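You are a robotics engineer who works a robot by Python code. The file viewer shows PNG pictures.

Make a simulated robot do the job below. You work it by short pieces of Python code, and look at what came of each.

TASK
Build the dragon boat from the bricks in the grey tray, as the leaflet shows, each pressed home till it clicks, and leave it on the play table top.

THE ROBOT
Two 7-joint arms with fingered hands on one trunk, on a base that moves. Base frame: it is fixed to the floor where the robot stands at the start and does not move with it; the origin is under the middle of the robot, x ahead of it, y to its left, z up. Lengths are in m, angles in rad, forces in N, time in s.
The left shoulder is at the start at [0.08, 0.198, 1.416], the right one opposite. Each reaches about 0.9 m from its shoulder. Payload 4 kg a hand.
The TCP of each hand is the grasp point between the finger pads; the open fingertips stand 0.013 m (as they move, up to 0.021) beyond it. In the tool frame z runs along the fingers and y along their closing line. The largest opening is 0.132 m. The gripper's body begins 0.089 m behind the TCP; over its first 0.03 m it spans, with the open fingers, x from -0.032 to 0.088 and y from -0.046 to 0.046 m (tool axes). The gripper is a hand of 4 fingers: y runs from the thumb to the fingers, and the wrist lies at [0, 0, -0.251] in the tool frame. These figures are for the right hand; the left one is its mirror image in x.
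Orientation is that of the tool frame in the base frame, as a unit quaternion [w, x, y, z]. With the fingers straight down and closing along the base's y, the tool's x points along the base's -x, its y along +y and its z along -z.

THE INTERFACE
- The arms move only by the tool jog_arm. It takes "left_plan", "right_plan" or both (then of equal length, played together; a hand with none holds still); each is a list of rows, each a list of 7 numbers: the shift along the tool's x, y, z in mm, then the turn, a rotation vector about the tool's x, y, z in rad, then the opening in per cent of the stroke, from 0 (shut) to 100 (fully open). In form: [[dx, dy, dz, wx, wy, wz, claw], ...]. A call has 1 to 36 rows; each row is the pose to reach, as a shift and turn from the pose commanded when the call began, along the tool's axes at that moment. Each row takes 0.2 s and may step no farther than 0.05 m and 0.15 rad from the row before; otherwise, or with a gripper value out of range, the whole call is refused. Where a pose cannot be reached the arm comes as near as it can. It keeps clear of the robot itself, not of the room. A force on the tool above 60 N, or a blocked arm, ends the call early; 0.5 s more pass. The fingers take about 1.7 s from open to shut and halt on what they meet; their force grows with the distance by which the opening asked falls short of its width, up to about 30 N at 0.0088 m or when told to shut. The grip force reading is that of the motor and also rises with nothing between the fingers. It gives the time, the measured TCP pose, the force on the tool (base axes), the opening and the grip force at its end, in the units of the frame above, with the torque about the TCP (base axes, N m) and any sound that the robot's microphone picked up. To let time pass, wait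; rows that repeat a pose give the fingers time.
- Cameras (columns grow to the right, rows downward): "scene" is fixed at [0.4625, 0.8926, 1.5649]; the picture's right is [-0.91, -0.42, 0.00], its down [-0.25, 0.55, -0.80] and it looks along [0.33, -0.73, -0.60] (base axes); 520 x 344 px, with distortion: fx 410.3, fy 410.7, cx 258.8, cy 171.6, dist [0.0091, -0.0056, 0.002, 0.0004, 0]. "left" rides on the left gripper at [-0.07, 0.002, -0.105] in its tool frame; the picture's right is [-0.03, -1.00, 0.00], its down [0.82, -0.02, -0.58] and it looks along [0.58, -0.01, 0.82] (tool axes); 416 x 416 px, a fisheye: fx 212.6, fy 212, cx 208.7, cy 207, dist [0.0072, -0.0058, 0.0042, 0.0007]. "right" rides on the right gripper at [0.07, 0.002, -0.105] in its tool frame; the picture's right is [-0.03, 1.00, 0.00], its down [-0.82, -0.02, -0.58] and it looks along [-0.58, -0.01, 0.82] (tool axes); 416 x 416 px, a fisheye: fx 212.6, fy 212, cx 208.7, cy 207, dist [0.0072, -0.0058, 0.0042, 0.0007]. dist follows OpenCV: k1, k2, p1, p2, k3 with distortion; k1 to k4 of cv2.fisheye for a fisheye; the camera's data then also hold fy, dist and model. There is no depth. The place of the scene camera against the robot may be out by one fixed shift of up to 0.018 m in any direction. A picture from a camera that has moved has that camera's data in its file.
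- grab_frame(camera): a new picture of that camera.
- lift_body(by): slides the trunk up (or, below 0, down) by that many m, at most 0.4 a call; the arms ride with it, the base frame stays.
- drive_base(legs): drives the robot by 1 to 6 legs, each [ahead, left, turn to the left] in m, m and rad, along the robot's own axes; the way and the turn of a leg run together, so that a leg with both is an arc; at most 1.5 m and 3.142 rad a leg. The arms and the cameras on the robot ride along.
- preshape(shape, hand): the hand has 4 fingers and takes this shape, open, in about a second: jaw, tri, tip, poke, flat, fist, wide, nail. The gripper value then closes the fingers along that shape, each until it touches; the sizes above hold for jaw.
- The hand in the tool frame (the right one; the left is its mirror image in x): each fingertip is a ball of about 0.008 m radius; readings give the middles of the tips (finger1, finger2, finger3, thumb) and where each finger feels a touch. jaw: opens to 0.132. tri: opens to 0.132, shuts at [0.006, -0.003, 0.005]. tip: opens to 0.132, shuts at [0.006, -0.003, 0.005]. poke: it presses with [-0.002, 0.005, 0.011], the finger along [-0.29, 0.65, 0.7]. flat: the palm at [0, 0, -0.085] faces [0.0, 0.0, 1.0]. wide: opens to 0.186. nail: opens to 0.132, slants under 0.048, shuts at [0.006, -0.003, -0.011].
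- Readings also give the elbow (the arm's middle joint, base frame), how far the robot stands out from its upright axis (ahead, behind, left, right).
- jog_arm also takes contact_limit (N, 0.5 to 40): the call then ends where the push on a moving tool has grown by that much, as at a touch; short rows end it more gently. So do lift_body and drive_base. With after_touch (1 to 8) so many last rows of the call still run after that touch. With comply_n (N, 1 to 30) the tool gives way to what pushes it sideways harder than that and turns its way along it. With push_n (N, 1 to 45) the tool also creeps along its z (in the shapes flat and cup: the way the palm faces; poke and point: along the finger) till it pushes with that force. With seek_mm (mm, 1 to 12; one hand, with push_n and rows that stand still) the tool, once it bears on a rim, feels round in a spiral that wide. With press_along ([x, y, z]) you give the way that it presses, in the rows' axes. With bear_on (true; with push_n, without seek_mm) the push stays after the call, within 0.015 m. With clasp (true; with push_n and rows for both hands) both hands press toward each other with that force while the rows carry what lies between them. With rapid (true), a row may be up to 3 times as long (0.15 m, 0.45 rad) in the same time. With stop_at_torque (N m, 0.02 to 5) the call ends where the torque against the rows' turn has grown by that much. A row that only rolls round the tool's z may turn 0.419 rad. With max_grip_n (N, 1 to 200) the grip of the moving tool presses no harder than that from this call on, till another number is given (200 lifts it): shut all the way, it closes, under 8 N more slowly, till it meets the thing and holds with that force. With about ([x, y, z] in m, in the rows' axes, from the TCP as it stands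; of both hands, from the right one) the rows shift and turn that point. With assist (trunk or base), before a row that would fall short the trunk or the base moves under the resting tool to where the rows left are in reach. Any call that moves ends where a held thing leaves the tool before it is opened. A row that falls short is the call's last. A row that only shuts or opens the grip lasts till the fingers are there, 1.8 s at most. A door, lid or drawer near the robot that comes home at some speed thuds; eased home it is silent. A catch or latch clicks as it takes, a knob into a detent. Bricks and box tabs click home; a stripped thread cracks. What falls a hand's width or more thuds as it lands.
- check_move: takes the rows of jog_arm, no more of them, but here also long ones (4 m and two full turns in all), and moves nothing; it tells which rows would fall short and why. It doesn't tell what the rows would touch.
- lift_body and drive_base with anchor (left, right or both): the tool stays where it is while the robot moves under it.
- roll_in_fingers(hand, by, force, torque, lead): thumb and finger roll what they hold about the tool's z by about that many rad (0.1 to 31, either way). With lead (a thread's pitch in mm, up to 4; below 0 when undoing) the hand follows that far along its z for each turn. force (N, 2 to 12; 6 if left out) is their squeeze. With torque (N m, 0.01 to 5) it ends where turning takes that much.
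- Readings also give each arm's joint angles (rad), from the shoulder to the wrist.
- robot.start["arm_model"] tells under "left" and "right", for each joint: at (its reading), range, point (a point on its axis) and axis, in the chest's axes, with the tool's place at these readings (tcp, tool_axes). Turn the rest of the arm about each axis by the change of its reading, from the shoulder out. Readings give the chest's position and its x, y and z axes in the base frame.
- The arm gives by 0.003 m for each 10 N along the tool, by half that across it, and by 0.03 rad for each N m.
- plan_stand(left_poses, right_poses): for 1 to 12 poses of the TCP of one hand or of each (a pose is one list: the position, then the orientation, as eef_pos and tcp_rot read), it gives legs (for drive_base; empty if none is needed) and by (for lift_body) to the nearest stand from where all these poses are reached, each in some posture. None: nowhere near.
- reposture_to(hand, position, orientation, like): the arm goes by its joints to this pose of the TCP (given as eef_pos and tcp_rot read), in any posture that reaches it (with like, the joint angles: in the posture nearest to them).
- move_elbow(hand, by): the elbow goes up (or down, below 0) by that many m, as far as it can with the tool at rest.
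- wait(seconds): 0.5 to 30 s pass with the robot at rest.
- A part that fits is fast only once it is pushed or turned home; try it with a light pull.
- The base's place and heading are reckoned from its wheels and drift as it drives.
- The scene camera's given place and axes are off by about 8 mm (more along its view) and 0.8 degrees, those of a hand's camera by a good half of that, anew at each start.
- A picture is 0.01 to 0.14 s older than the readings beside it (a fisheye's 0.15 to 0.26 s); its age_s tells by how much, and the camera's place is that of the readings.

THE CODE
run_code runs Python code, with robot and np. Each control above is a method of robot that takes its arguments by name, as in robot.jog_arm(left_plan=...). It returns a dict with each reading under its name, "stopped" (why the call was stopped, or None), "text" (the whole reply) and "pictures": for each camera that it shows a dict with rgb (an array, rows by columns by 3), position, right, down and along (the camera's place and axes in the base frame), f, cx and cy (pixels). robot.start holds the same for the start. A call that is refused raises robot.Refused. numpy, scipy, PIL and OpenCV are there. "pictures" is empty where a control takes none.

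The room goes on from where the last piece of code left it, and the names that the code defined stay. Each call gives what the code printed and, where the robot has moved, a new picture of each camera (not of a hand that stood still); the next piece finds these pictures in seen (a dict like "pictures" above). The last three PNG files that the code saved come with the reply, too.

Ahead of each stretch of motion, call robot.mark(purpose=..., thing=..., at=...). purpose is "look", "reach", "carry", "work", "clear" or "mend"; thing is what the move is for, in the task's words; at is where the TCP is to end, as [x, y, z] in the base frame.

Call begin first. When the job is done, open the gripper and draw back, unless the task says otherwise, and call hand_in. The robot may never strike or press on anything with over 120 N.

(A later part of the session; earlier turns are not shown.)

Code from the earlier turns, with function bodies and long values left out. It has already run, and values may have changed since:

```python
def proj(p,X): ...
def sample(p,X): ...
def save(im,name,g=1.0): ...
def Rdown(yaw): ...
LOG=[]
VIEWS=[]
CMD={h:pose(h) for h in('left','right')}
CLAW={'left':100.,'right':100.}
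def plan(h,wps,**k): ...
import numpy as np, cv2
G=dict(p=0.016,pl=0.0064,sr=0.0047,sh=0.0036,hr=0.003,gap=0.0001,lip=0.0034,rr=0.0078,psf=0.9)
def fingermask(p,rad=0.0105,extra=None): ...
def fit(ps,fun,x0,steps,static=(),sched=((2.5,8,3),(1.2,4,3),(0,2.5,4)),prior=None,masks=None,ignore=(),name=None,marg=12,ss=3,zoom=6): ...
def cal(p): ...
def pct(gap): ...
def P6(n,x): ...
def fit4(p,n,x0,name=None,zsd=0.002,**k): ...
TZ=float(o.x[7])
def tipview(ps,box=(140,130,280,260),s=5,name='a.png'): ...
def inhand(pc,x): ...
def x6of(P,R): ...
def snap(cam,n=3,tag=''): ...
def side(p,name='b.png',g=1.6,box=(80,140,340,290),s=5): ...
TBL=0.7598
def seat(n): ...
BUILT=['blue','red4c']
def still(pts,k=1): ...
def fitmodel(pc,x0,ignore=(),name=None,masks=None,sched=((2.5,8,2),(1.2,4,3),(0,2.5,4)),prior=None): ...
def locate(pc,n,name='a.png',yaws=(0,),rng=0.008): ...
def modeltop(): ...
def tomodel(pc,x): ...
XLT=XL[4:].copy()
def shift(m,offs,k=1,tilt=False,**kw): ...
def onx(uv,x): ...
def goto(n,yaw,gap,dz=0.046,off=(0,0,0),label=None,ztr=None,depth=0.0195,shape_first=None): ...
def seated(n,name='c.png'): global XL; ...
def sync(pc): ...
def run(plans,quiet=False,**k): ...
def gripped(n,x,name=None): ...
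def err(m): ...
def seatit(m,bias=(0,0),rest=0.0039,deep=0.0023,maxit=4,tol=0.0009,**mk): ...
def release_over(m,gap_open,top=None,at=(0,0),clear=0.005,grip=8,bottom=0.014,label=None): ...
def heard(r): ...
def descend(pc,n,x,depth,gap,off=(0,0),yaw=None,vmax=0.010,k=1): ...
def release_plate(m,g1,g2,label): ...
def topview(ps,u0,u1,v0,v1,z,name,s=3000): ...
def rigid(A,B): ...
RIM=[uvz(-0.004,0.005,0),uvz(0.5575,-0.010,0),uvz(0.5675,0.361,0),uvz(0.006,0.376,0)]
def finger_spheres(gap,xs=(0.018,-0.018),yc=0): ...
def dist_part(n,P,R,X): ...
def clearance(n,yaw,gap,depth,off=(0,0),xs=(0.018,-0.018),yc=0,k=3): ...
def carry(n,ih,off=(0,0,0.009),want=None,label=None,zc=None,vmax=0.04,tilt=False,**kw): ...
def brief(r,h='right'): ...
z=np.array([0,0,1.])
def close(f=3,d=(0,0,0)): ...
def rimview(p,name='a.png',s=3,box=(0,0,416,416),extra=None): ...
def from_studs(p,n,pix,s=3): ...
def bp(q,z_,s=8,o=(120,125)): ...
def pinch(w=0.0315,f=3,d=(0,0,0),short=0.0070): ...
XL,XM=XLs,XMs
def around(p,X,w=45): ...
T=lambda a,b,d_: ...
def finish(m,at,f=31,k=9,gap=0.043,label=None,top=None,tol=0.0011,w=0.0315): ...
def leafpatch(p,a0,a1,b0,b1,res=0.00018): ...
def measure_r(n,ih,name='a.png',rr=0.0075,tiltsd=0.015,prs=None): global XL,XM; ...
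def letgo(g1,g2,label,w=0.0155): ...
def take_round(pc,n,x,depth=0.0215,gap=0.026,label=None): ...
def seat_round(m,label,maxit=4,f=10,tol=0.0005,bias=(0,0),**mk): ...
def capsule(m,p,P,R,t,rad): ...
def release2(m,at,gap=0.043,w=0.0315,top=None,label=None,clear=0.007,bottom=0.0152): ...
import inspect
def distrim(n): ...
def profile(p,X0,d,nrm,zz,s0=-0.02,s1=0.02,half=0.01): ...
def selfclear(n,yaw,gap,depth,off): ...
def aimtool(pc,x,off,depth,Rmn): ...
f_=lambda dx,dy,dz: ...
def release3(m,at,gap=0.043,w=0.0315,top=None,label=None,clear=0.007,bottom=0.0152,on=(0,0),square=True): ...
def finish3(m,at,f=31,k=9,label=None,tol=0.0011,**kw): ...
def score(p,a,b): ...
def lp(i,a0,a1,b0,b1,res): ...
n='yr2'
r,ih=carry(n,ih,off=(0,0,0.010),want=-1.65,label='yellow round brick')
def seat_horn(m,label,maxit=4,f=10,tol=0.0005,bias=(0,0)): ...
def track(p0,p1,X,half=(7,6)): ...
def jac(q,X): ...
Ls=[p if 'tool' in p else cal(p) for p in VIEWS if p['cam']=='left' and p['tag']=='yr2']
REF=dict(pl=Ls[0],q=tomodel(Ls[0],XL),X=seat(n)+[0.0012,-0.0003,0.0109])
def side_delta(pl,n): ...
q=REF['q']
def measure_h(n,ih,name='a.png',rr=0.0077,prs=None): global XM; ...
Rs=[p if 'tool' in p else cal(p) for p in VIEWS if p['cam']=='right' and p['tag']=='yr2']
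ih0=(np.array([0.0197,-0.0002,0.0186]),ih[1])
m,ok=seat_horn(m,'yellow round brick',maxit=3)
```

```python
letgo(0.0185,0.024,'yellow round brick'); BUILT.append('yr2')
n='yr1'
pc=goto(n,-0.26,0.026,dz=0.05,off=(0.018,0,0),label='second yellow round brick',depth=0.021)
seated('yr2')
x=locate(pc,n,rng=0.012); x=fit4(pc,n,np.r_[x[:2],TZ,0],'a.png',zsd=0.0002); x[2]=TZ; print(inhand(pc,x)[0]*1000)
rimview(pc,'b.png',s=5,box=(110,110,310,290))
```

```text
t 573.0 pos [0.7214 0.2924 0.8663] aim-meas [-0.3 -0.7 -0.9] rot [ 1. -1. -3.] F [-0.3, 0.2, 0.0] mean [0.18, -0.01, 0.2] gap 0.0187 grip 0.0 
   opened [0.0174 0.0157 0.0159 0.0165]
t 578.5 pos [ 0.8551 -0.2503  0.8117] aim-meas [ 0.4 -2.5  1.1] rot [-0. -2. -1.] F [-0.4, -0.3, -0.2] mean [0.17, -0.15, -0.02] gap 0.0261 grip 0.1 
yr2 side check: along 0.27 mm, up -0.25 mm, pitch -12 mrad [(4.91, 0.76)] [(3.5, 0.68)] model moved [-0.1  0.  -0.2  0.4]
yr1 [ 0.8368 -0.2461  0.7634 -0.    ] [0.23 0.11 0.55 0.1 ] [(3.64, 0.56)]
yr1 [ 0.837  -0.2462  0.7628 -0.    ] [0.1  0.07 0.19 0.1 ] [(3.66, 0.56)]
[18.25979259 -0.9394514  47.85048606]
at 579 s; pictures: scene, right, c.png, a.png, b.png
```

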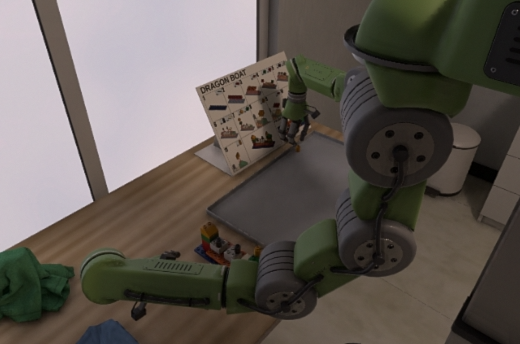

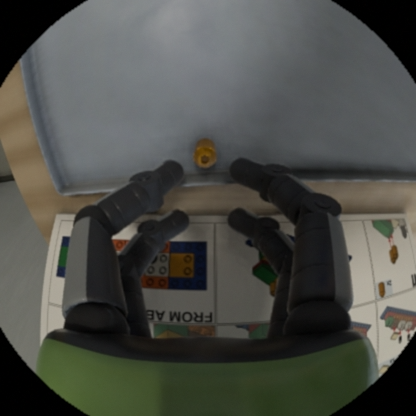

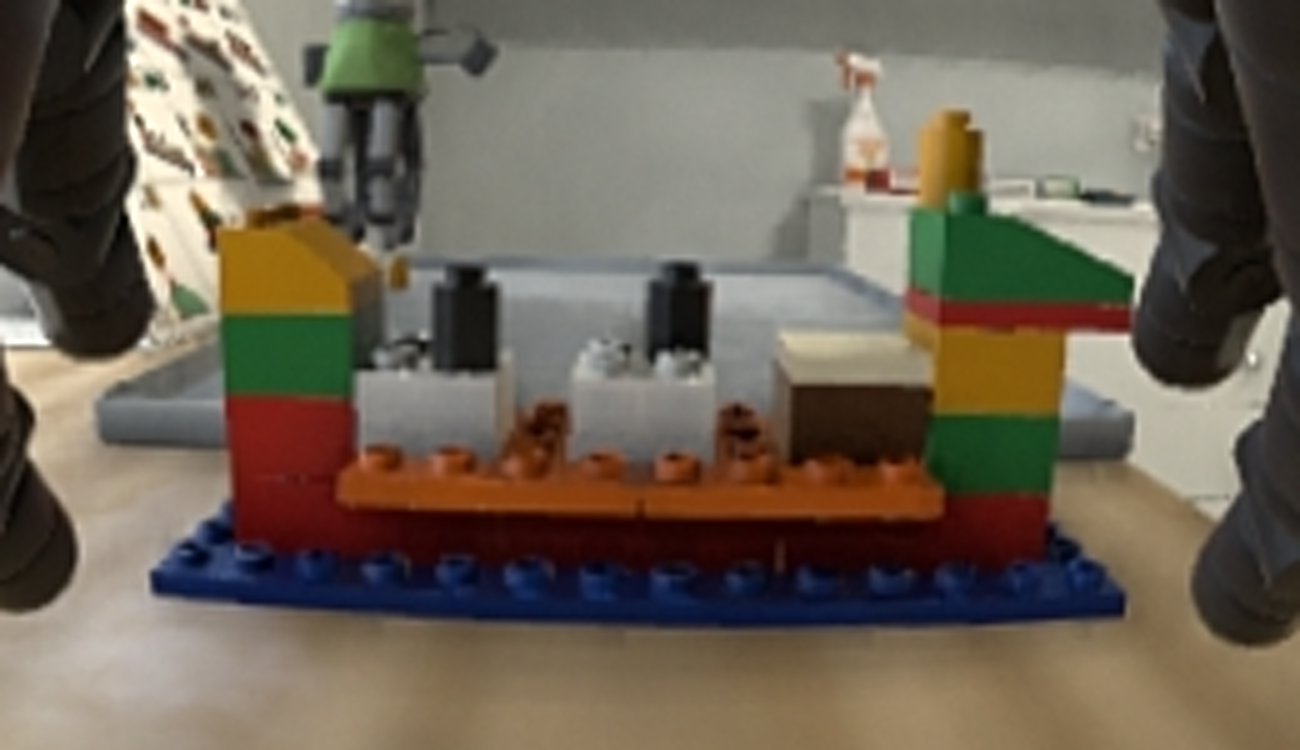

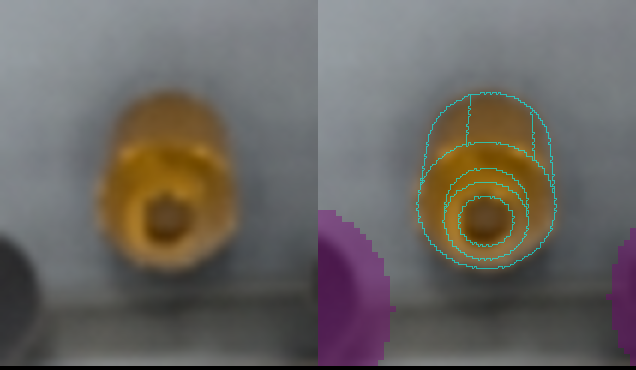

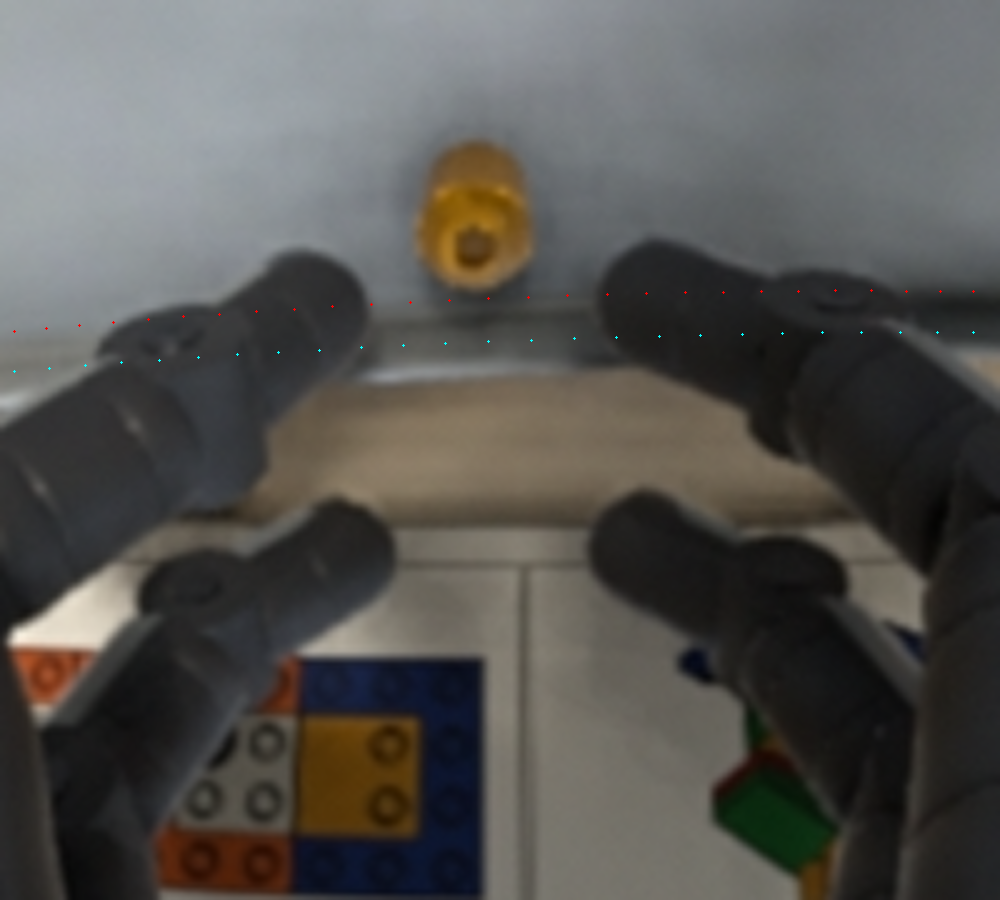

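```python
a,b=np.array(RIM[2]),np.array(RIM[3]); d=(b-a)/np.linalg.norm(b-a); out=-np.array([d[1],-d[0],0])
for zz in(TZ+0.015,TZ+0.017):
    s,v=profile(pc,np.r_[x[:2],0],d,out,zz,0.010,0.034,half=0.006); print(zz,' '.join('%.0f:%d'%(si*1000,vi) for si,vi in zip(s[::2],v[::2])))
s,v=profile(pc,np.r_[x[:2],0],d,out,TZ,0.010,0.034,half=0.006); print('floor',' '.join('%.0f:%d'%(si*1000,vi) for si,vi in zip(s[::2],v[::2])))
s,v=profile(pc,np.r_[x[:2],0],d,out,TBL,0.05,0.09,half=0.006); print('leaflet',' '.join('%.0f:%d'%(si*1000,vi) for si,vi in zip(s[::4],v[::4])))
print(np.arctan2(out[1],out[0]))
```

```text
0.7778214332212887 10:43 11:38 12:40 13:42 14:38 15:37 16:42 17:48 18:51 19:53 20:55 21:62 22:74 23:83 24:78 25:68 26:65 27:67 28:67 29:70 30:73 31:76 32:77 33:77
0.7798214332212887 10:38 11:40 12:42 13:39 14:37 15:43 16:48 17:51 18:53 19:55 20:63 21:75 22:83 23:77 24:67 25:66 26:67 27:68 28:70 29:74 30:76 31:77 32:76 33:76
floor 10:52 11:51 12:54 13:63 14:66 15:61 16:51 17:41 18:37 19:39 20:41 21:39 22:36 23:39 24:44 25:48 26:51 27:53 28:55 29:61 30:71 31:81 32:81 33:71
leaflet 50:76 52:77 54:76 56:73 58:71 60:62 62:54 64:47 66:49 68:74 70:81 72:80 74:79 76:65 78:74 80:75 82:74 84:73 86:73 88:73
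-0.24178537456053845
at 579 s; pictures: none, as the robot has not moved
```

```python
r=descend(pc,n,x,0.0215,0.026,off=(0.0192,0),k=2,vmax=0.008)
pc2=cal(snap('right',3,n+' down')); x2=fit4(pc2,n,x,'a.png',zsd=0.0003); t=inhand(pc2,x2)[0]; tp=np.array(r['right_fingertips']); print(t*1000,tp)
```

```text
t 580.0 pos [ 0.8581 -0.2515  0.7848] aim-meas [-2.1 -1.6  1. ] rot [-0. -2. -1.] F [0.4, -0.3, -0.3] mean [0.11, -0.16, 0.23] gap 0.0261 grip 0.0 
yr1 [ 0.836  -0.2462  0.7629 -0.    ] [0.11 0.06 0.25 0.1 ] [(3.25, 0.58)]
[22.39660845 -0.74115281 21.91949876] [[ 0.018   0.0218  0.0046]
 [-0.018   0.0211  0.0045]
 [-0.0186 -0.0211  0.0051]
 [ 0.0177 -0.0205  0.0046]]
at 580 s; pictures: scene, right, a.png
```

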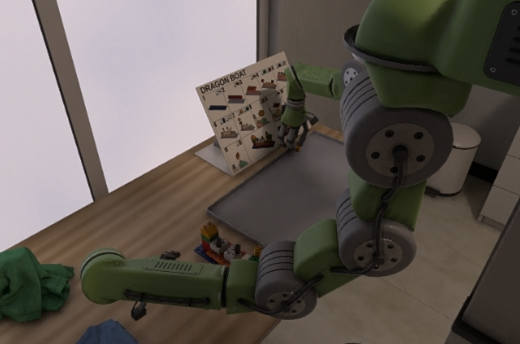

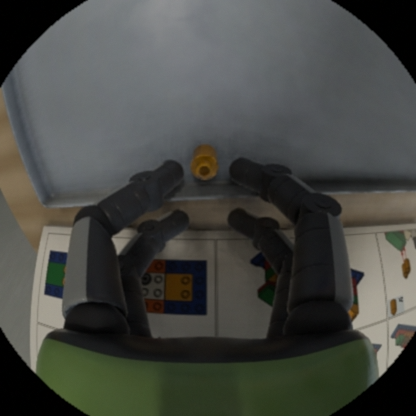

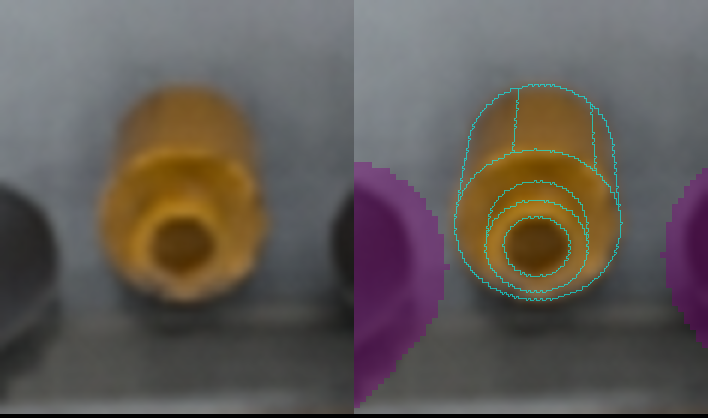

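```python
P0,R0=CMD['right']; P0=P0+R0@np.array([0.003,-0.0008,0.0008])
r=run({'right':[(P0,R0,CLAW['right'])]*3})
pc2=cal(snap('right',3,n+' down')); x2=fit4(pc2,n,x,'a.png',zsd=0.0003); t=inhand(pc2,x2)[0]; print(t*1000)
if abs(t[0]-0.0183)<0.0014 and abs(t[1])<0.0018:
    r=run({'right':[(P0,R0,pct(0.005))]*2},max_grip_n=3); print(r['right_fingertips'])
    pc3=cal(snap('right',3,n+' pinch')); x3=fit4(pc3,n,x2,'a.png',zsd=0.0003); t=inhand(pc3,x3)[0]; print(t*1000)
    if abs(t[0]-0.018)<0.0025:
        r=run({'right':[(P0,R0,0)]},max_grip_n=9); print(r['right_fingertips'])
        pc4=cal(snap('right',3,n+' grip')); tipview([pc3,pc4],box=(170,135,245,200),s=10,name='b.png')
```

```text
t 580.7 pos [ 0.8542 -0.2527  0.7854] aim-meas [-1.3 -0.4 -0.4] rot [-0. -2. -1.] F [0.2, -0.1, 0.4] mean [-0.43, 0.33, 0.0] gap 0.0261 grip 0.1 
yr1 [ 0.8355 -0.2473  0.7627  0.    ] [0.11 0.05 0.23 0.1 ] [(3.29, 0.66)]
[1.89051110e+01 1.98009631e-02 2.28669548e+01]
t 581.9 pos [ 0.8542 -0.2525  0.7851] aim-meas [-1.3 -0.6 -0.1] rot [-0. -2. -1.] F [-0.3, 0.5, -0.5] mean [-0.09, -0.12, 0.2] gap 0.0113 grip 2.9 
   | right_touch: [[0.0188, 0.0078, 0.0052], -, -, [0.0183, -0.0084, 0.0052]]
[[0.0176, 0.0138, 0.0044], [-0.0181, 0.0082, 0.0039], [-0.0175, -0.0113, 0.0035], [0.0174, -0.0141, 0.0046]]
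yr1 [ 0.8362 -0.2468  0.7627  0.    ] [0.13 0.07 0.26 0.1 ] [(2.97, 0.67)]
[18.34641507  0.50584167 22.64270849]
t 582.5 pos [ 0.8543 -0.2525  0.7851] aim-meas [-1.4 -0.6 -0.1] rot [-0. -2. -1.] F [0.2, -0.2, 0.6] mean [0.25, 0.01, 0.1] gap 0.0097 grip 8.4 
   | right_touch: [[0.0188, 0.0084, 0.0056], -, -, [0.0191, -0.008, 0.0051]]
[[0.0176, 0.0135, 0.0051], [-0.0186, 0.0053, 0.0012], [-0.0177, -0.0072, 0.0019], [0.0182, -0.0128, 0.0054]]
at 583 s; pictures: scene, right, a.png, b.png
```

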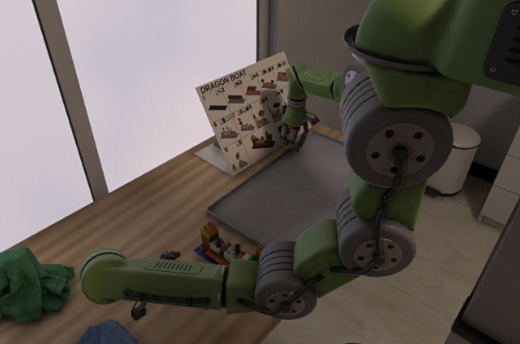

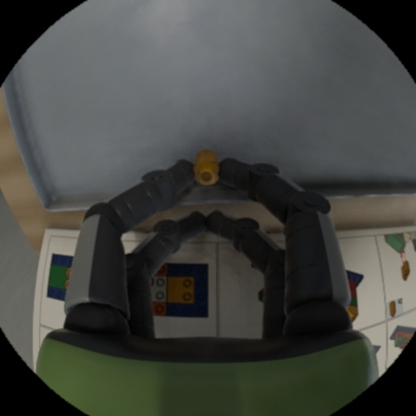

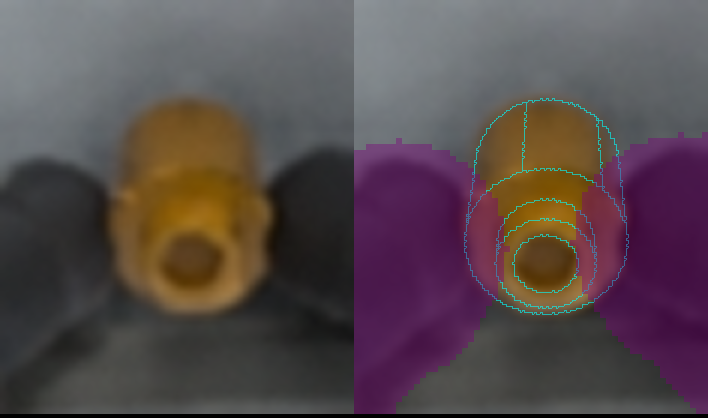

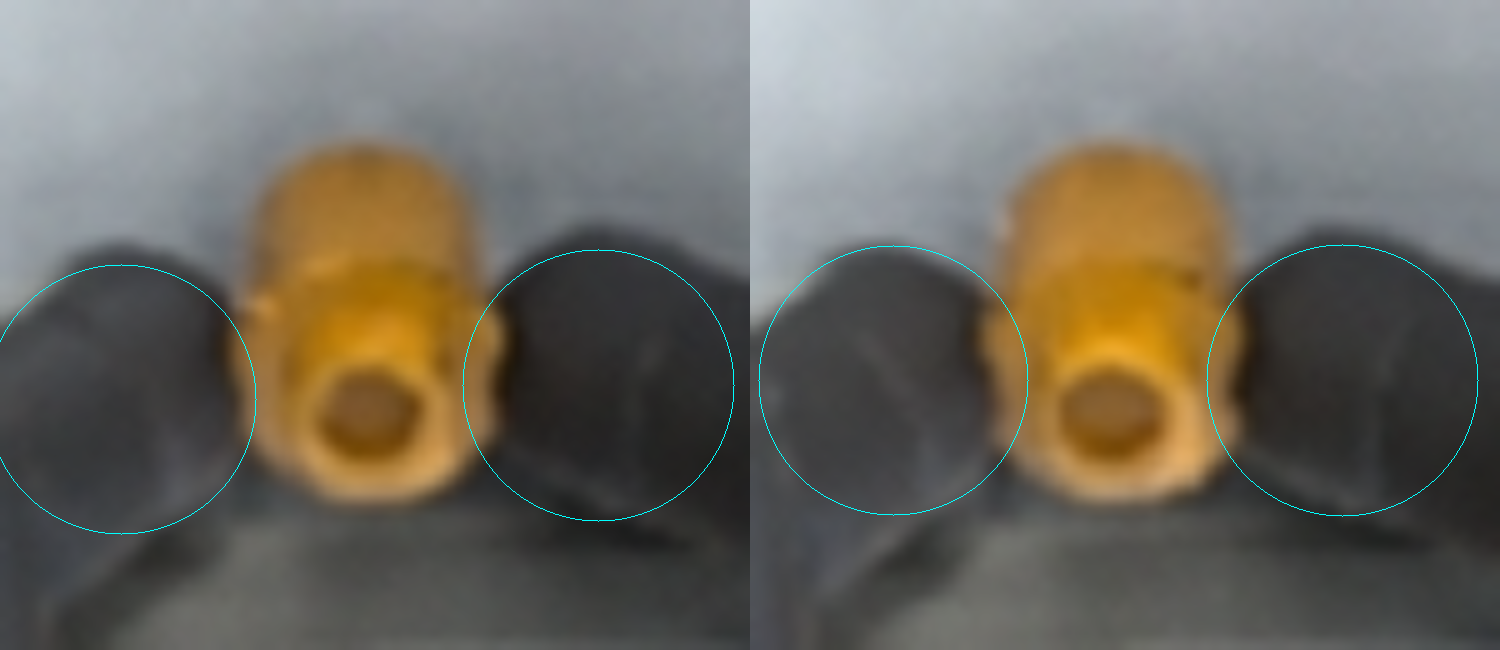

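```python
for r_ in LOG:
    if 'clock' in r_ and 569<r_['clock']<572: print([l for l in r_['text'].split('\n') if 'allow' in l])
sync(pc4)
ih=(np.array([0.0195,0.0004,0.0208]),np.diag([1.,-1,-1]))
r,ih=carry(n,ih,off=(0,-0.0015,0.0215),want=-1.68,label='second yellow round brick',zc=0.908)
if not r['stopped']:
    m=measure_r(n,ih); side(m['pl'],box=(230,125,330,205),s=10)
```

```text
["right joints allow a turn about the tool's z of: [0.349, -6.109]"]
["right joints allow a turn about the tool's z of: [0.349, -6.109]"]
t 587.5 pos [0.7245 0.3098 0.8919] aim-meas [-0.7 -0.5 -0.2] rot [-1. -1.  1.] F [0.3, 0.4, 0.5] mean [0.02, 0.06, 0.01] gap 0.0096 grip 9.0 
   | right_touch: [[0.0186, 0.0084, 0.0047], -, -, [0.0194, -0.0076, 0.0058]]
model R [7.9530e-01 2.9910e-01 7.5850e-01 2.8811e+00 2.1000e-03 1.7000e-03] [(3.26, 0.75)] L-R mm [-0.1  0.1  0.6  0.5] [(3.67, 0.68)]
yr1 off seat mm: by given in-hand [ 3.05 -3.14 22.38]  fit [ 2.93 -3.53 22.21] tilt [-11.   5.] sd [0.08 0.11 0.27 0.1  4.24 3.94] [(2.84, 0.74), (9.7, 0.32)]
   in hand [19.9  0.6 21. ]
at 588 s; pictures: scene, right, a.png, b.png
```

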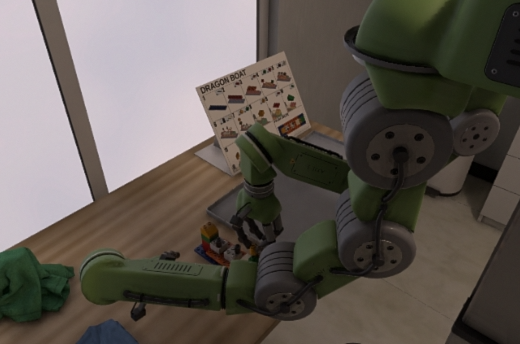

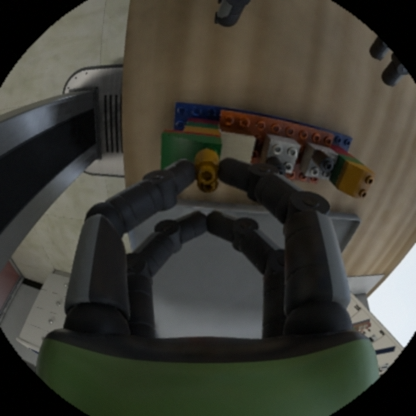

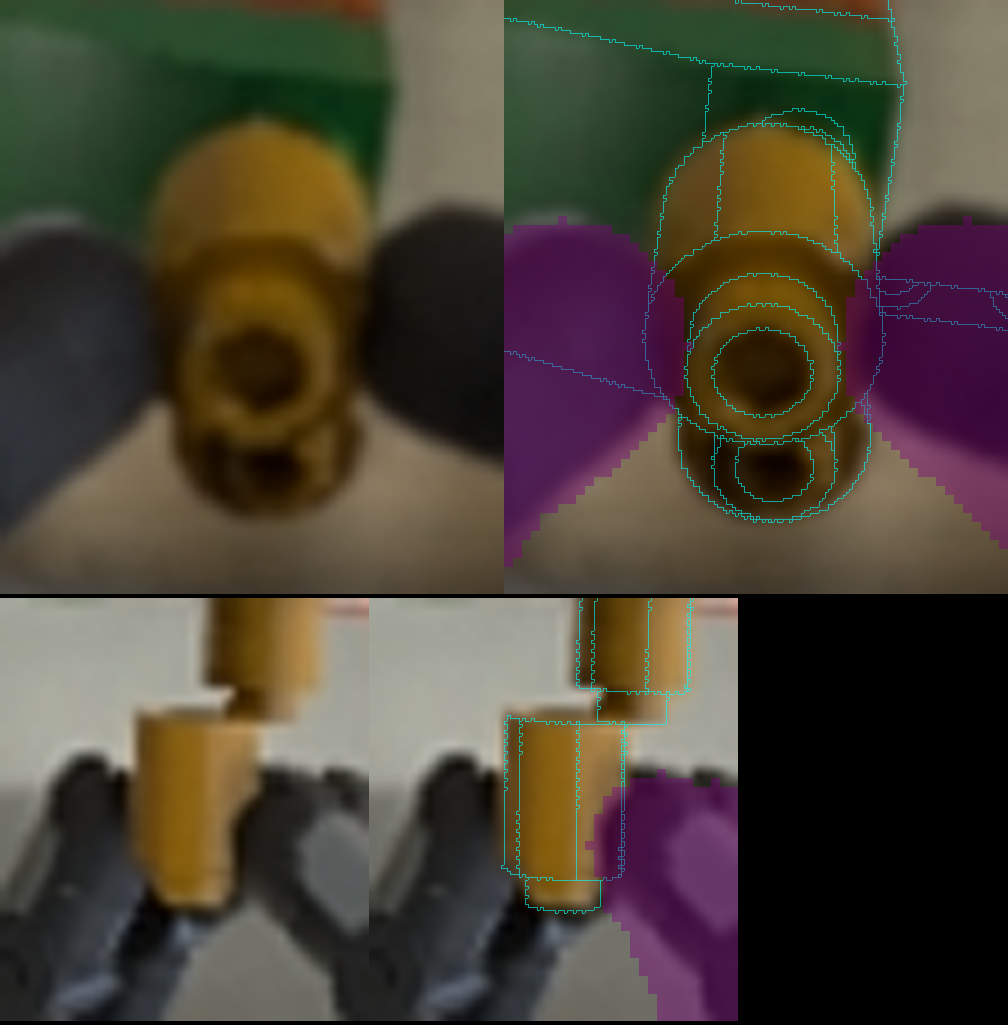

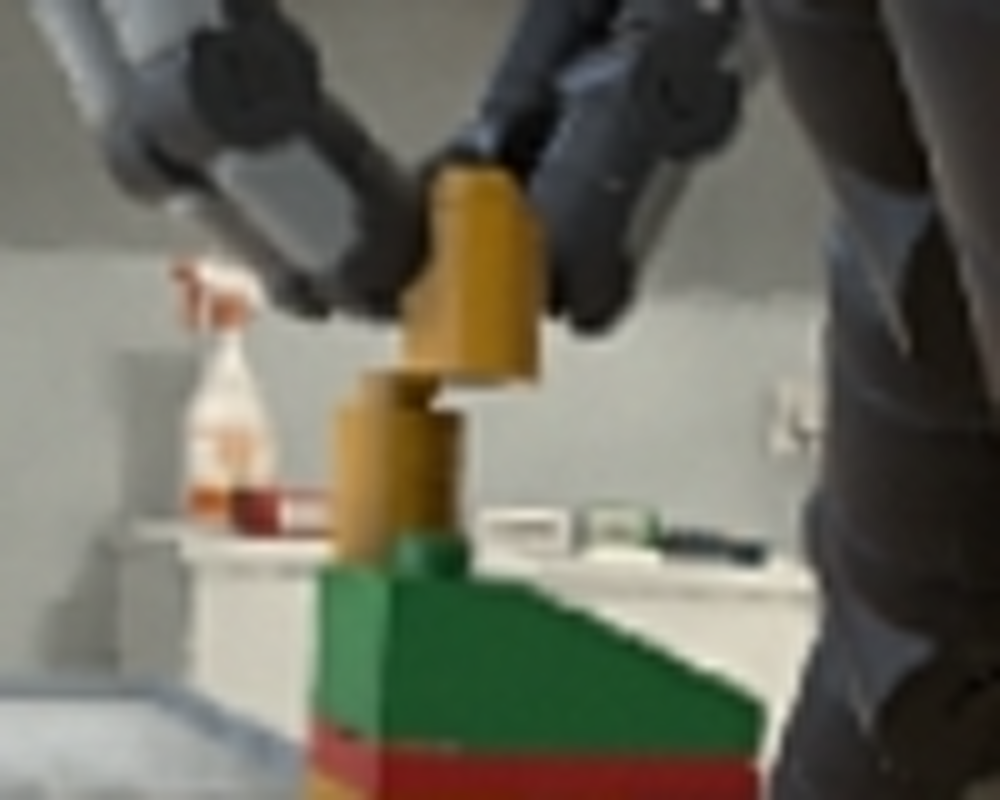

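```python
q=tomodel(m['pl'],XL); X0=m['rel'][:3].copy()
def edge(q,X,ax=np.array([1.,0,0])):
    zs=np.arange(-0.003,0.00301,0.00025); P_=X[None,None]+zs[:,None,None]*np.array([0,0,1.])+np.linspace(-0.0015,0.0015,5)[None,:,None]*ax
    v=sample(q,P_).astype(float).mean((1,2)); g=np.abs(np.gradient(v)); g=np.maximum(g-0.4*g.max(),0); return (zs*g).sum()/g.sum()
e1=edge(q,X0+[0.002,0,0]); e2=edge(q,X0+[0,0,0.0236]); e3=edge(q,seat(n)+[0.0055,-0.0078,0]); print(e1*1000,e2*1000,e3*1000)
X0[2]+=(e1+e2)/2-e3
REF=dict(pl=m['pl'],q=q,X=X0)
src=inspect.getsource(track).replace('M=12*s','M=26*s'); exec(src)
m=measure_h(n,m['ih'],prs=(m['pr'],m['pl']))
e,_=err(m); REF['X'][:2]=m['rel'][:2]
shift(m,[(0.0012,-0.0020,0.020),(0.0006,-0.0014,0.015),(0.0005,-0.0012,0.010),(0.0005,-0.0011,0.0068)],3)
m=measure_h(n,m['ih']); side(m['pl'],box=(230,125,330,205),s=10)
```

```text
-1.1182966501466387 1.217857064386943 -0.034147292588351245
yr1 off seat mm [ 2.97 -3.14 22.29] tilt [-5.  1.] | side x 3.05 (1.0, 1.0) | by in-hand [ 2.94 -3.46 22.5 ] [(2.75, 0.73)]
   in hand [19.6  0.5 21.2]
t 589.0 pos [0.7269 0.3062 0.8762] aim-meas [-1.3  0.5  0. ] rot [-1. -1.  1.] F [0.1, -0.1, 1.2] mean [-0.11, 0.02, -0.48] gap 0.0096 grip 8.7 
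   | right_touch: [[0.0189, 0.0084, 0.0046], -, -, [0.0181, -0.0085, 0.0049]]
yr1 off seat mm [-1.08 -0.31  5.62] tilt [-10.   3.] | side x -1.42 (0.926, 0.984) | by in-hand [-1.17 -0.45  6.09] [(2.78, 0.79)]
   in hand [19.4  0.4 21.7]
at 589 s; pictures: scene, right, a.png, b.png
```

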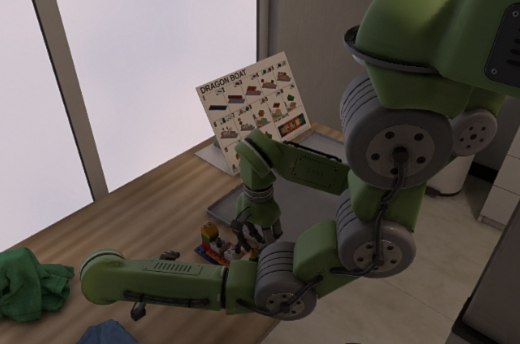

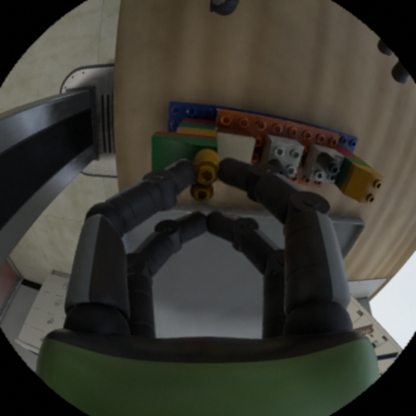

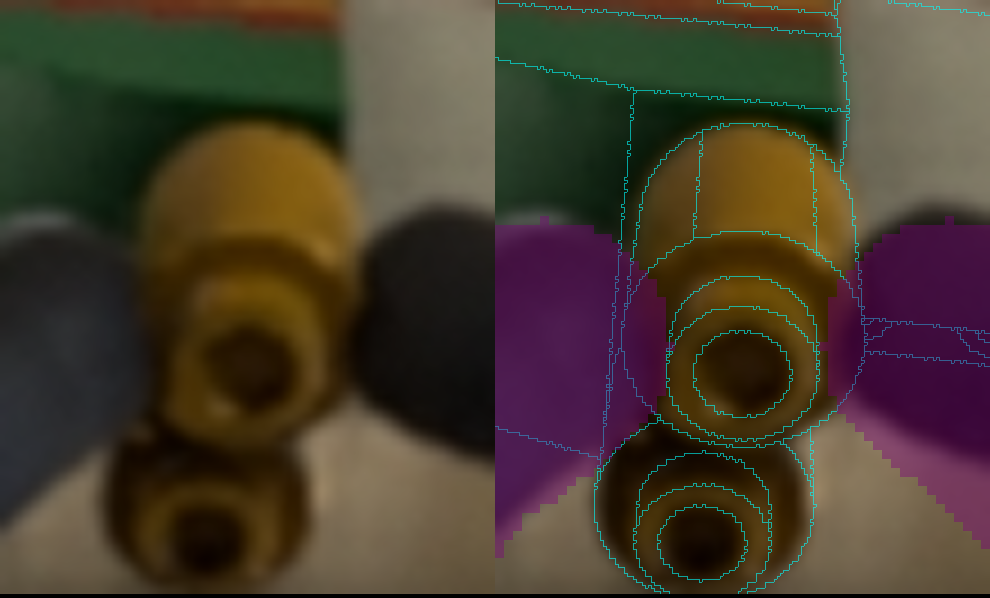

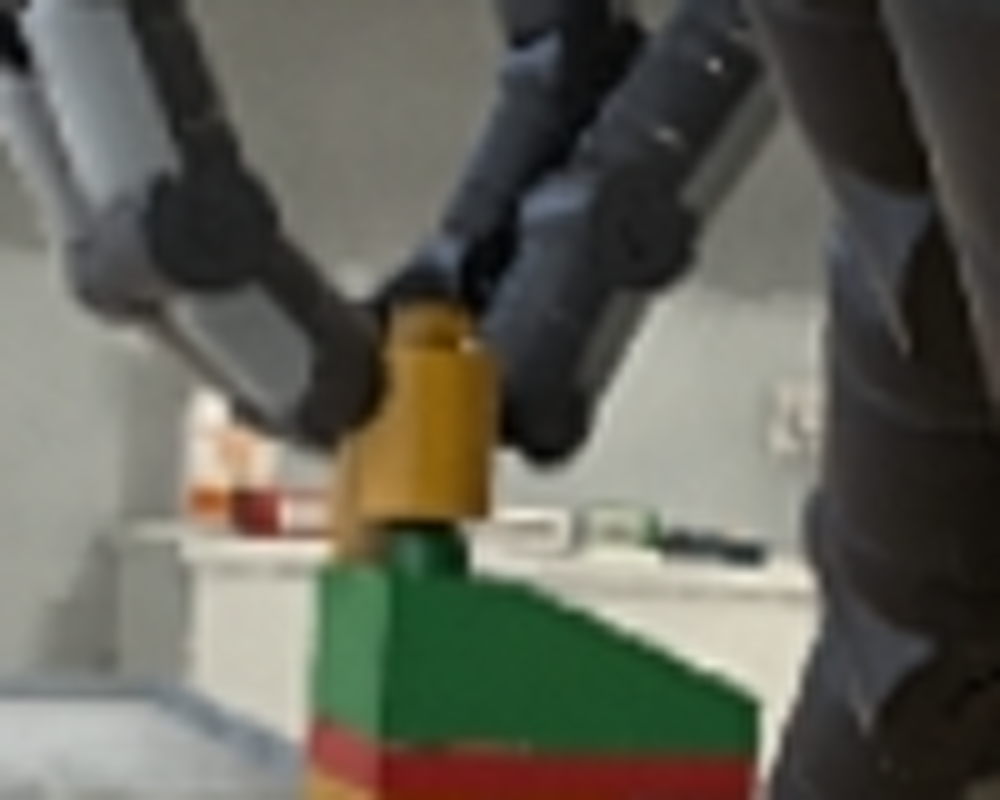

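```python
X0=m['rel'][:3].copy(); X0[2]=seat(n)[2]+0.0061; X0[1]-=0.0002
REF=dict(pl=m['pl'],q=REF['q'],X=X0)
m=measure_h(n,m['ih'],prs=(m['pr'],m['pl']))
m,ok=seat_horn(m,'second yellow round brick',maxit=3,bias=(0,-0.0001)); print(ok)
side(cal(snap('left',3,n+' pressed')),box=(230,125,330,205),s=10)
```

```text
yr1 off seat mm [-1.03 -0.55  6.1 ] tilt [-9.  5.] | side x -1.09 (1.0, 1.0) | by in-hand [-1.07 -0.32  5.57] [(2.76, 0.79)]
   in hand [19.7  0.4 21.1]
t 589.9 pos [0.7261 0.3065 0.8763] aim-meas [-1.3  0.1 -0.6] rot [-1. -1.  1.] F [-0.4, 0.0, -0.2] mean [-0.07, -0.15, -0.05] gap 0.0096 grip 9.6 
   | right_touch: [[0.0192, 0.0081, 0.0049], -, -, [0.0189, -0.0078, 0.0047]]
yr1 off seat mm [-0.26  0.    5.55] tilt [-9.  7.] | side x -0.42 (0.947, 0.994) | by in-hand [-0.22  0.09  5.3 ] [(2.85, 0.79)]
   in hand [19.7  0.4 20.9]
t 591.0 pos [0.7256 0.3049 0.8738] aim-meas [-1.   1.8 -1.2] rot [-1. -1.  1.] F [-0.8, 0.4, 1.6] mean [-0.36, 0.22, 1.32] gap 0.0096 grip 8.8 
   | right_touch: [[0.0189, 0.0075, 0.0055], -, -, [0.0193, -0.0086, 0.0044]]
yr1 off seat mm [ 0.01 -0.33  3.12] tilt [-15.   2.] | side x -0.42 (0.948, 0.989) | by in-hand [-0.03 -0.25  3.19] [(2.57, 0.8)]
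   in hand [19.8  0.4 21. ]
t 592.4 pos [0.725  0.3056 0.8698] aim-meas [-0.4  1.1  2.8] rot [-5.  3.  1.] F [-0.2, -1.4, 9.1] mean [-0.13, -0.78, 5.57] gap 0.0096 grip 9.3 
   | right_touch: [[0.0196, 0.0073, 0.0043], -, -, [0.0178, -0.0078, 0.0047]]
   | heard: click
True
at 592 s; pictures: scene, right, a.png, b.png
```

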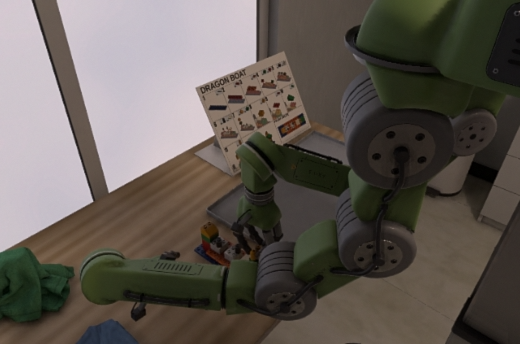

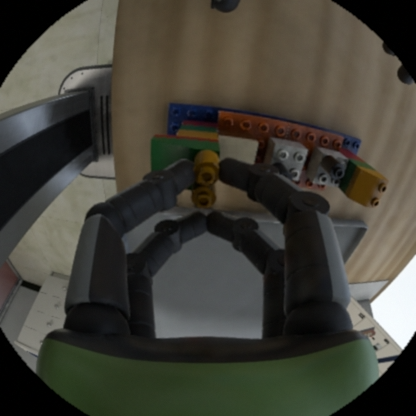

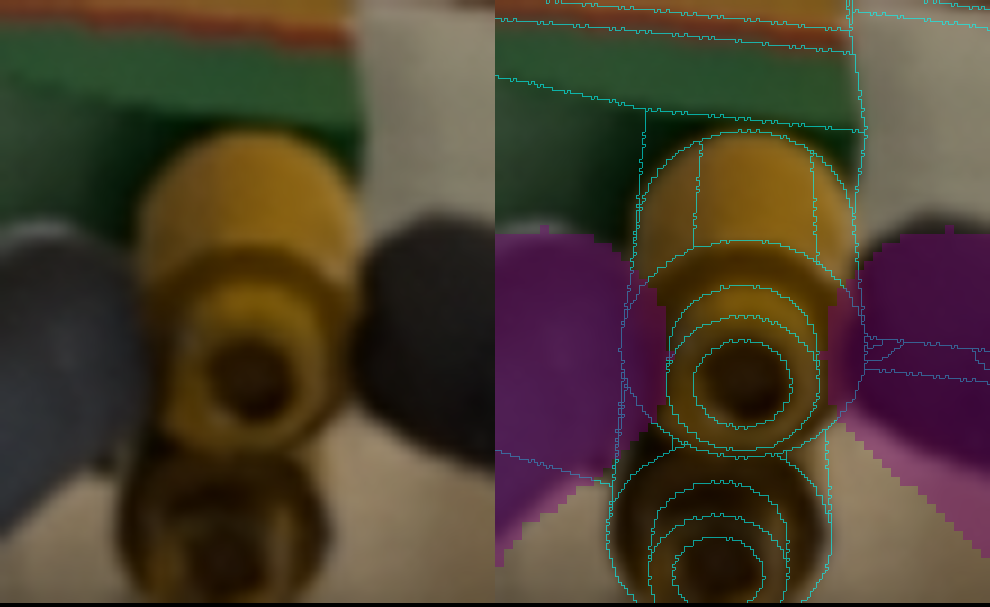

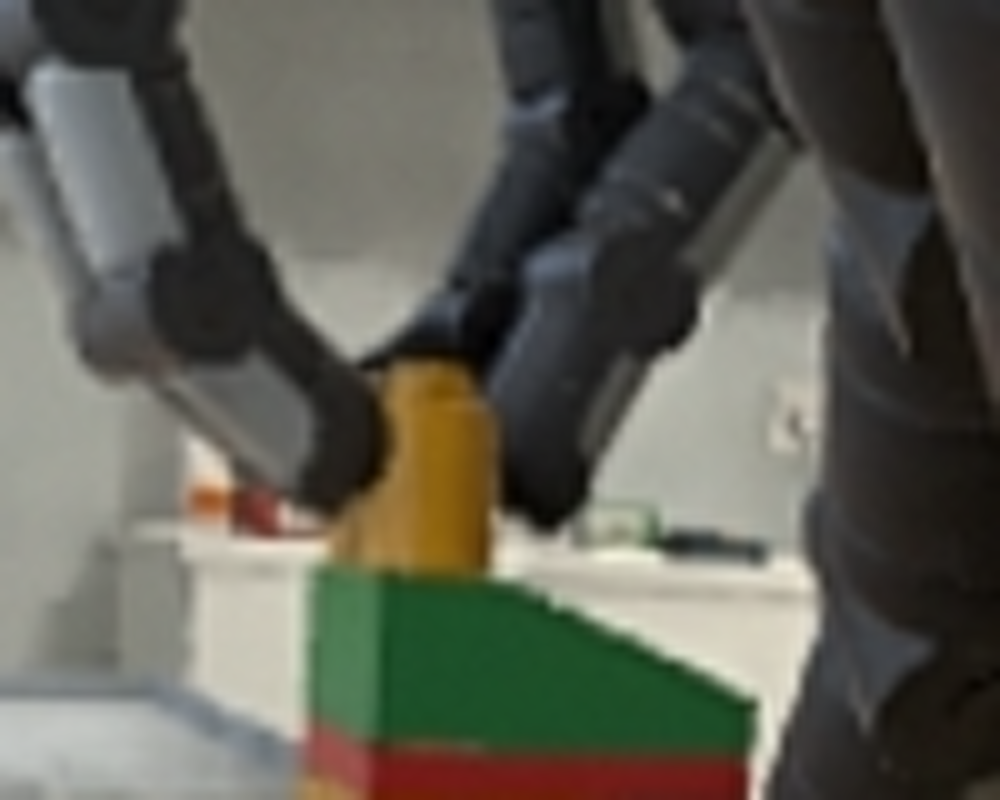

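```python
letgo(0.0185,0.024,'second yellow round brick'); BUILT.append('yr1')
P0,R0=CMD['right']; c0=CLAW['right']
Pe=np.array([0.765,0.265,0.99]); Re=Rdown(-1.5)
robot.mark(purpose='clear',thing='dragon boat',at=list(map(float,Pe)))
pr=still(plan('right',[(P0+z*0.035,R0,c0+12),(Pe,Re,100.0)],blend=0.015,vmax=0.03),2)
r=run({'right':pr})
seated('yr1')
pt=cal(snap('right',4,'final top'))
save(cv2.resize(pt['rgb'][40:200,110:310],None,fx=6,fy=6,interpolation=cv2.INTER_CUBIC),'a.png',1.5)
```

```text
t 593.9 pos [0.7246 0.3056 0.8696] aim-meas [-0.   1.1 -0.5] rot [-0. -3.  1.] F [-0.8, -0.3, -0.4] mean [-0.16, 0.21, -0.07] gap 0.0177 grip 0.1 
   opened [0.017  0.016  0.0164 0.0167]
t 597.4 pos [0.7661 0.2621 0.9878] aim-meas [-1.1  2.9  2.2] rot [ 3. -3.  4.] F [0.1, 0.1, -0.4] mean [-0.18, 0.07, 0.32] gap 0.1257 grip 0.0 
yr1 side check: along -0.24 mm, up -0.14 mm, pitch 22 mrad [(4.64, 0.83)] [(3.71, 0.68)] model moved [-0.2 -1.4 -0.   9.8]
at 597 s; pictures: scene, right, c.png, a.png
```

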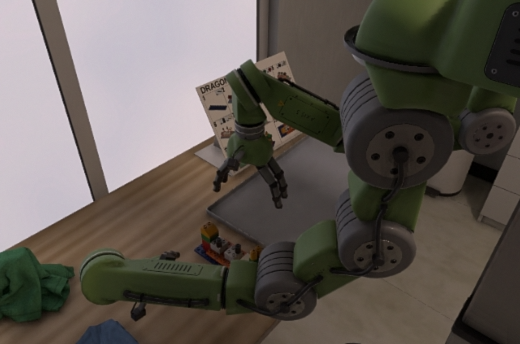

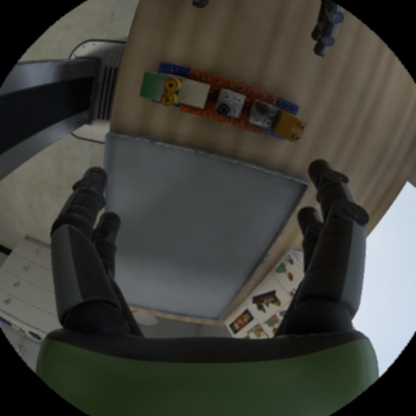

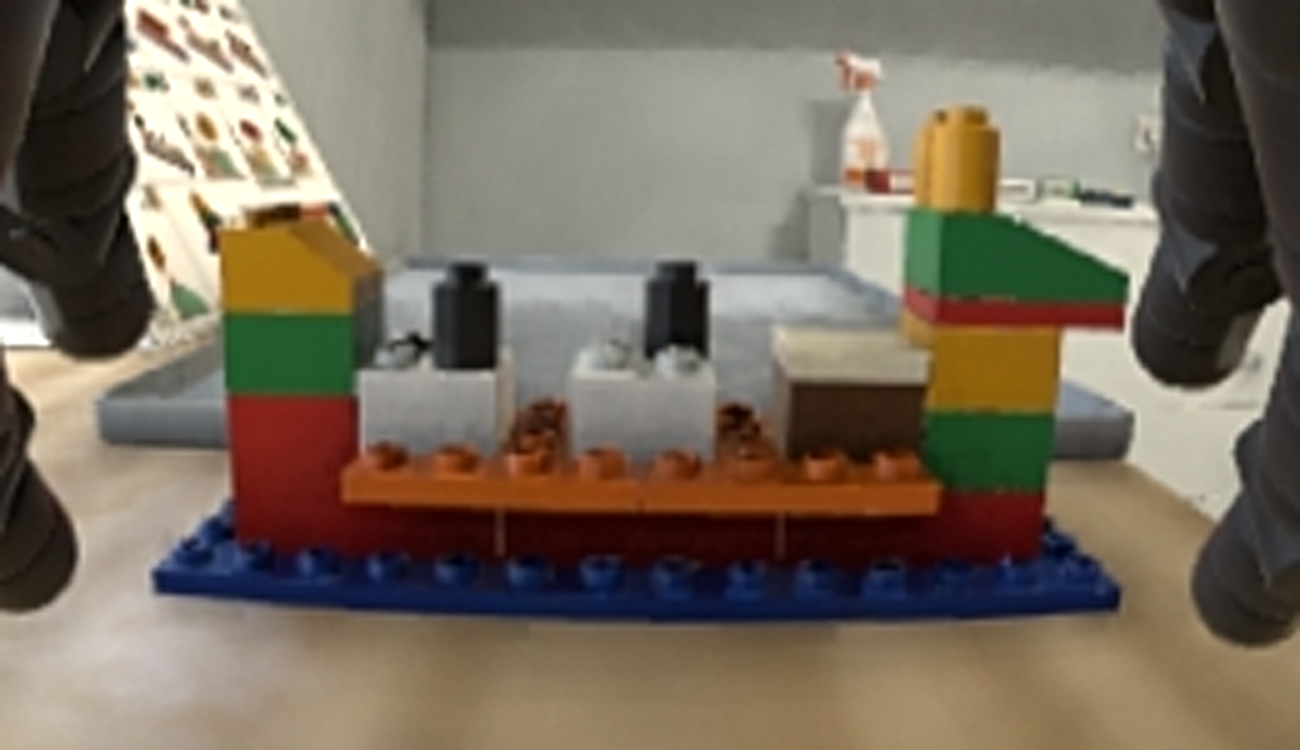

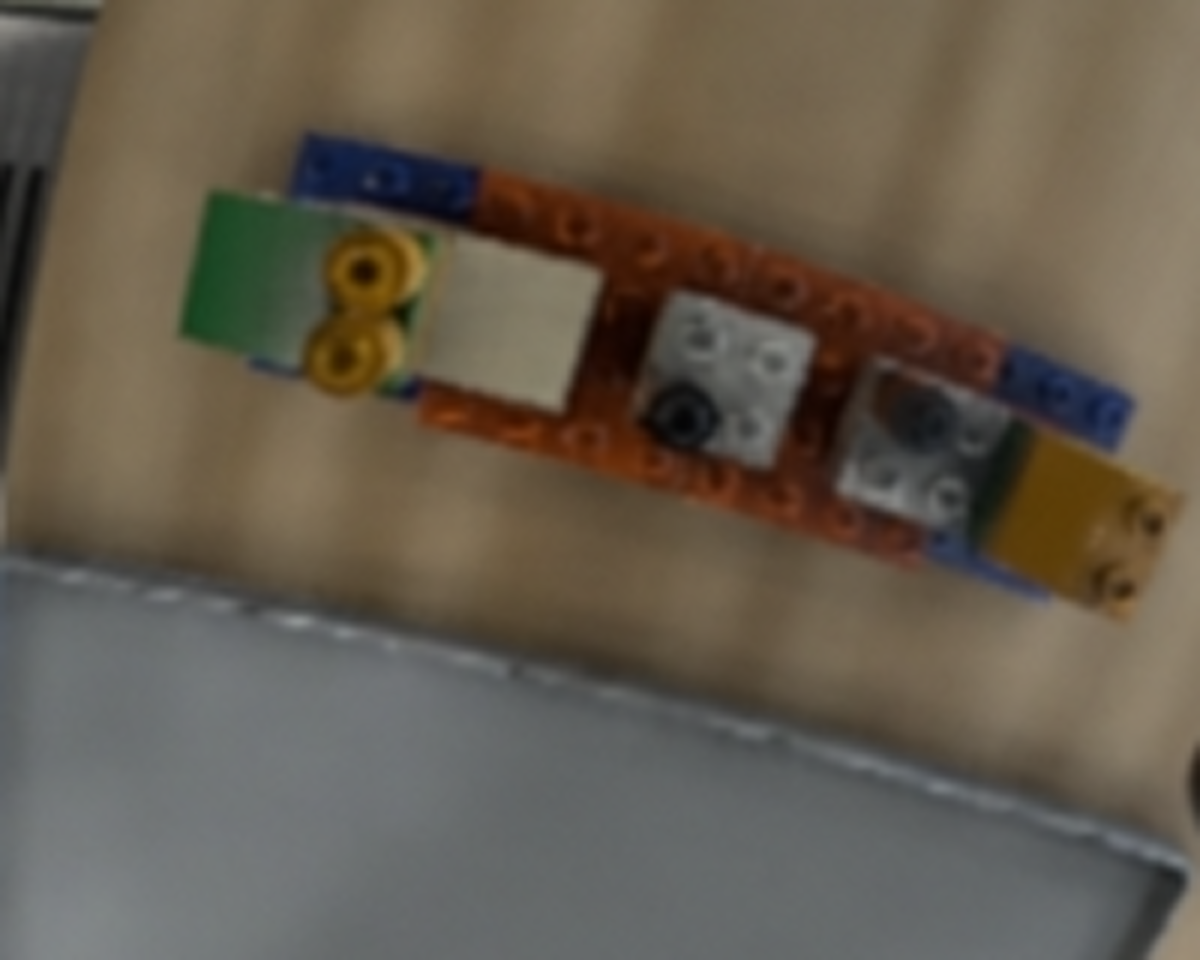

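```python
idx=[i for i,p in enumerate(VIEWS) if p['cam']=='right' and p['tag'] in('yr1 hover','yr1 grip','leaflet')]; print(idx)
ims=[lp(i,0.23,0.42,0.215,0.285,0.00019) for i in idx]
# the built boat from above, in the leaflet's axes (bow to the right, +Y up)
xr,sd,ir=fitmodel(pt,XM,prior=(np.r_[XM[:2],TBL,XM[3],0,0],[.01,.01,.004,.05,.004,.004])); q=tomodel(pt,xr)
X_,Y_=np.meshgrid(np.linspace(-0.14,0.14,ims[0].shape[1]),np.linspace(0.05,-0.05,ims[0].shape[0]))
top=sample(q,np.stack([X_,Y_,0*X_+0.051],-1)).astype(float); top=np.clip(top*1.6,0,255).astype(np.uint8)
save(np.concatenate(ims[:2]+[top],0),'a.png')
pl=cal(snap('left',4,'final side')); G['psf']=0.6
xl,sd,il=fitmodel(pl,XL,prior=(np.r_[XL[:4],XLT],[.003,.003,.002,.01,.003,.003])); ql=tomodel(pl,xl)
for k_ in BUILT[1:]:
    s=seat(k_); stat=[(o,seat(o),np.eye(3)) for o in BUILT if o!=k_]
    x_,sd,info,vs=fit([ql],lambda x:[(k_,np.array([x[0],s[1],x[1]]),np.eye(3))],[s[0],s[2]],[3e-4,3e-4],static=stat,prior=([s[0],s[2]],[.005,.005]),sched=((1.2,4,3),(0,2.5,4)))
    print(k_,'along %.2f up %.2f'%((x_[0]-s[0])*1000,(x_[1]-s[2])*1000))
G['psf']=0.8
save(lp(2,0.0,0.42,0.0,0.30,0.0003),'b.png')
```

```text
[2, 376, 381]
red4c along 0.29 up 0.32
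red4b along 0.05 up -0.48
red4a along 0.20 up -0.57
or1 along 0.07 up -0.18
or2 along 0.01 up -0.14
green1 along 0.03 up -0.58
red2 along 0.13 up 0.44
white1 along 0.09 up 0.31
white2 along 0.13 up 0.21
brown along 0.11 up -0.54
bk2 along -0.15 up -0.44
bk1 along -0.13 up 0.34
tile along 0.19 up -0.20
green2 along -0.20 up 1.11
yslope along -0.38 up -0.11
yel2 along 0.05 up 0.43
redp along 0.39 up 0.32
gslope along 0.55 up -0.03
yr2 along -0.27 up -0.18
yr1 along -0.03 up -0.15
at 597 s; pictures: a.png, b.png
```

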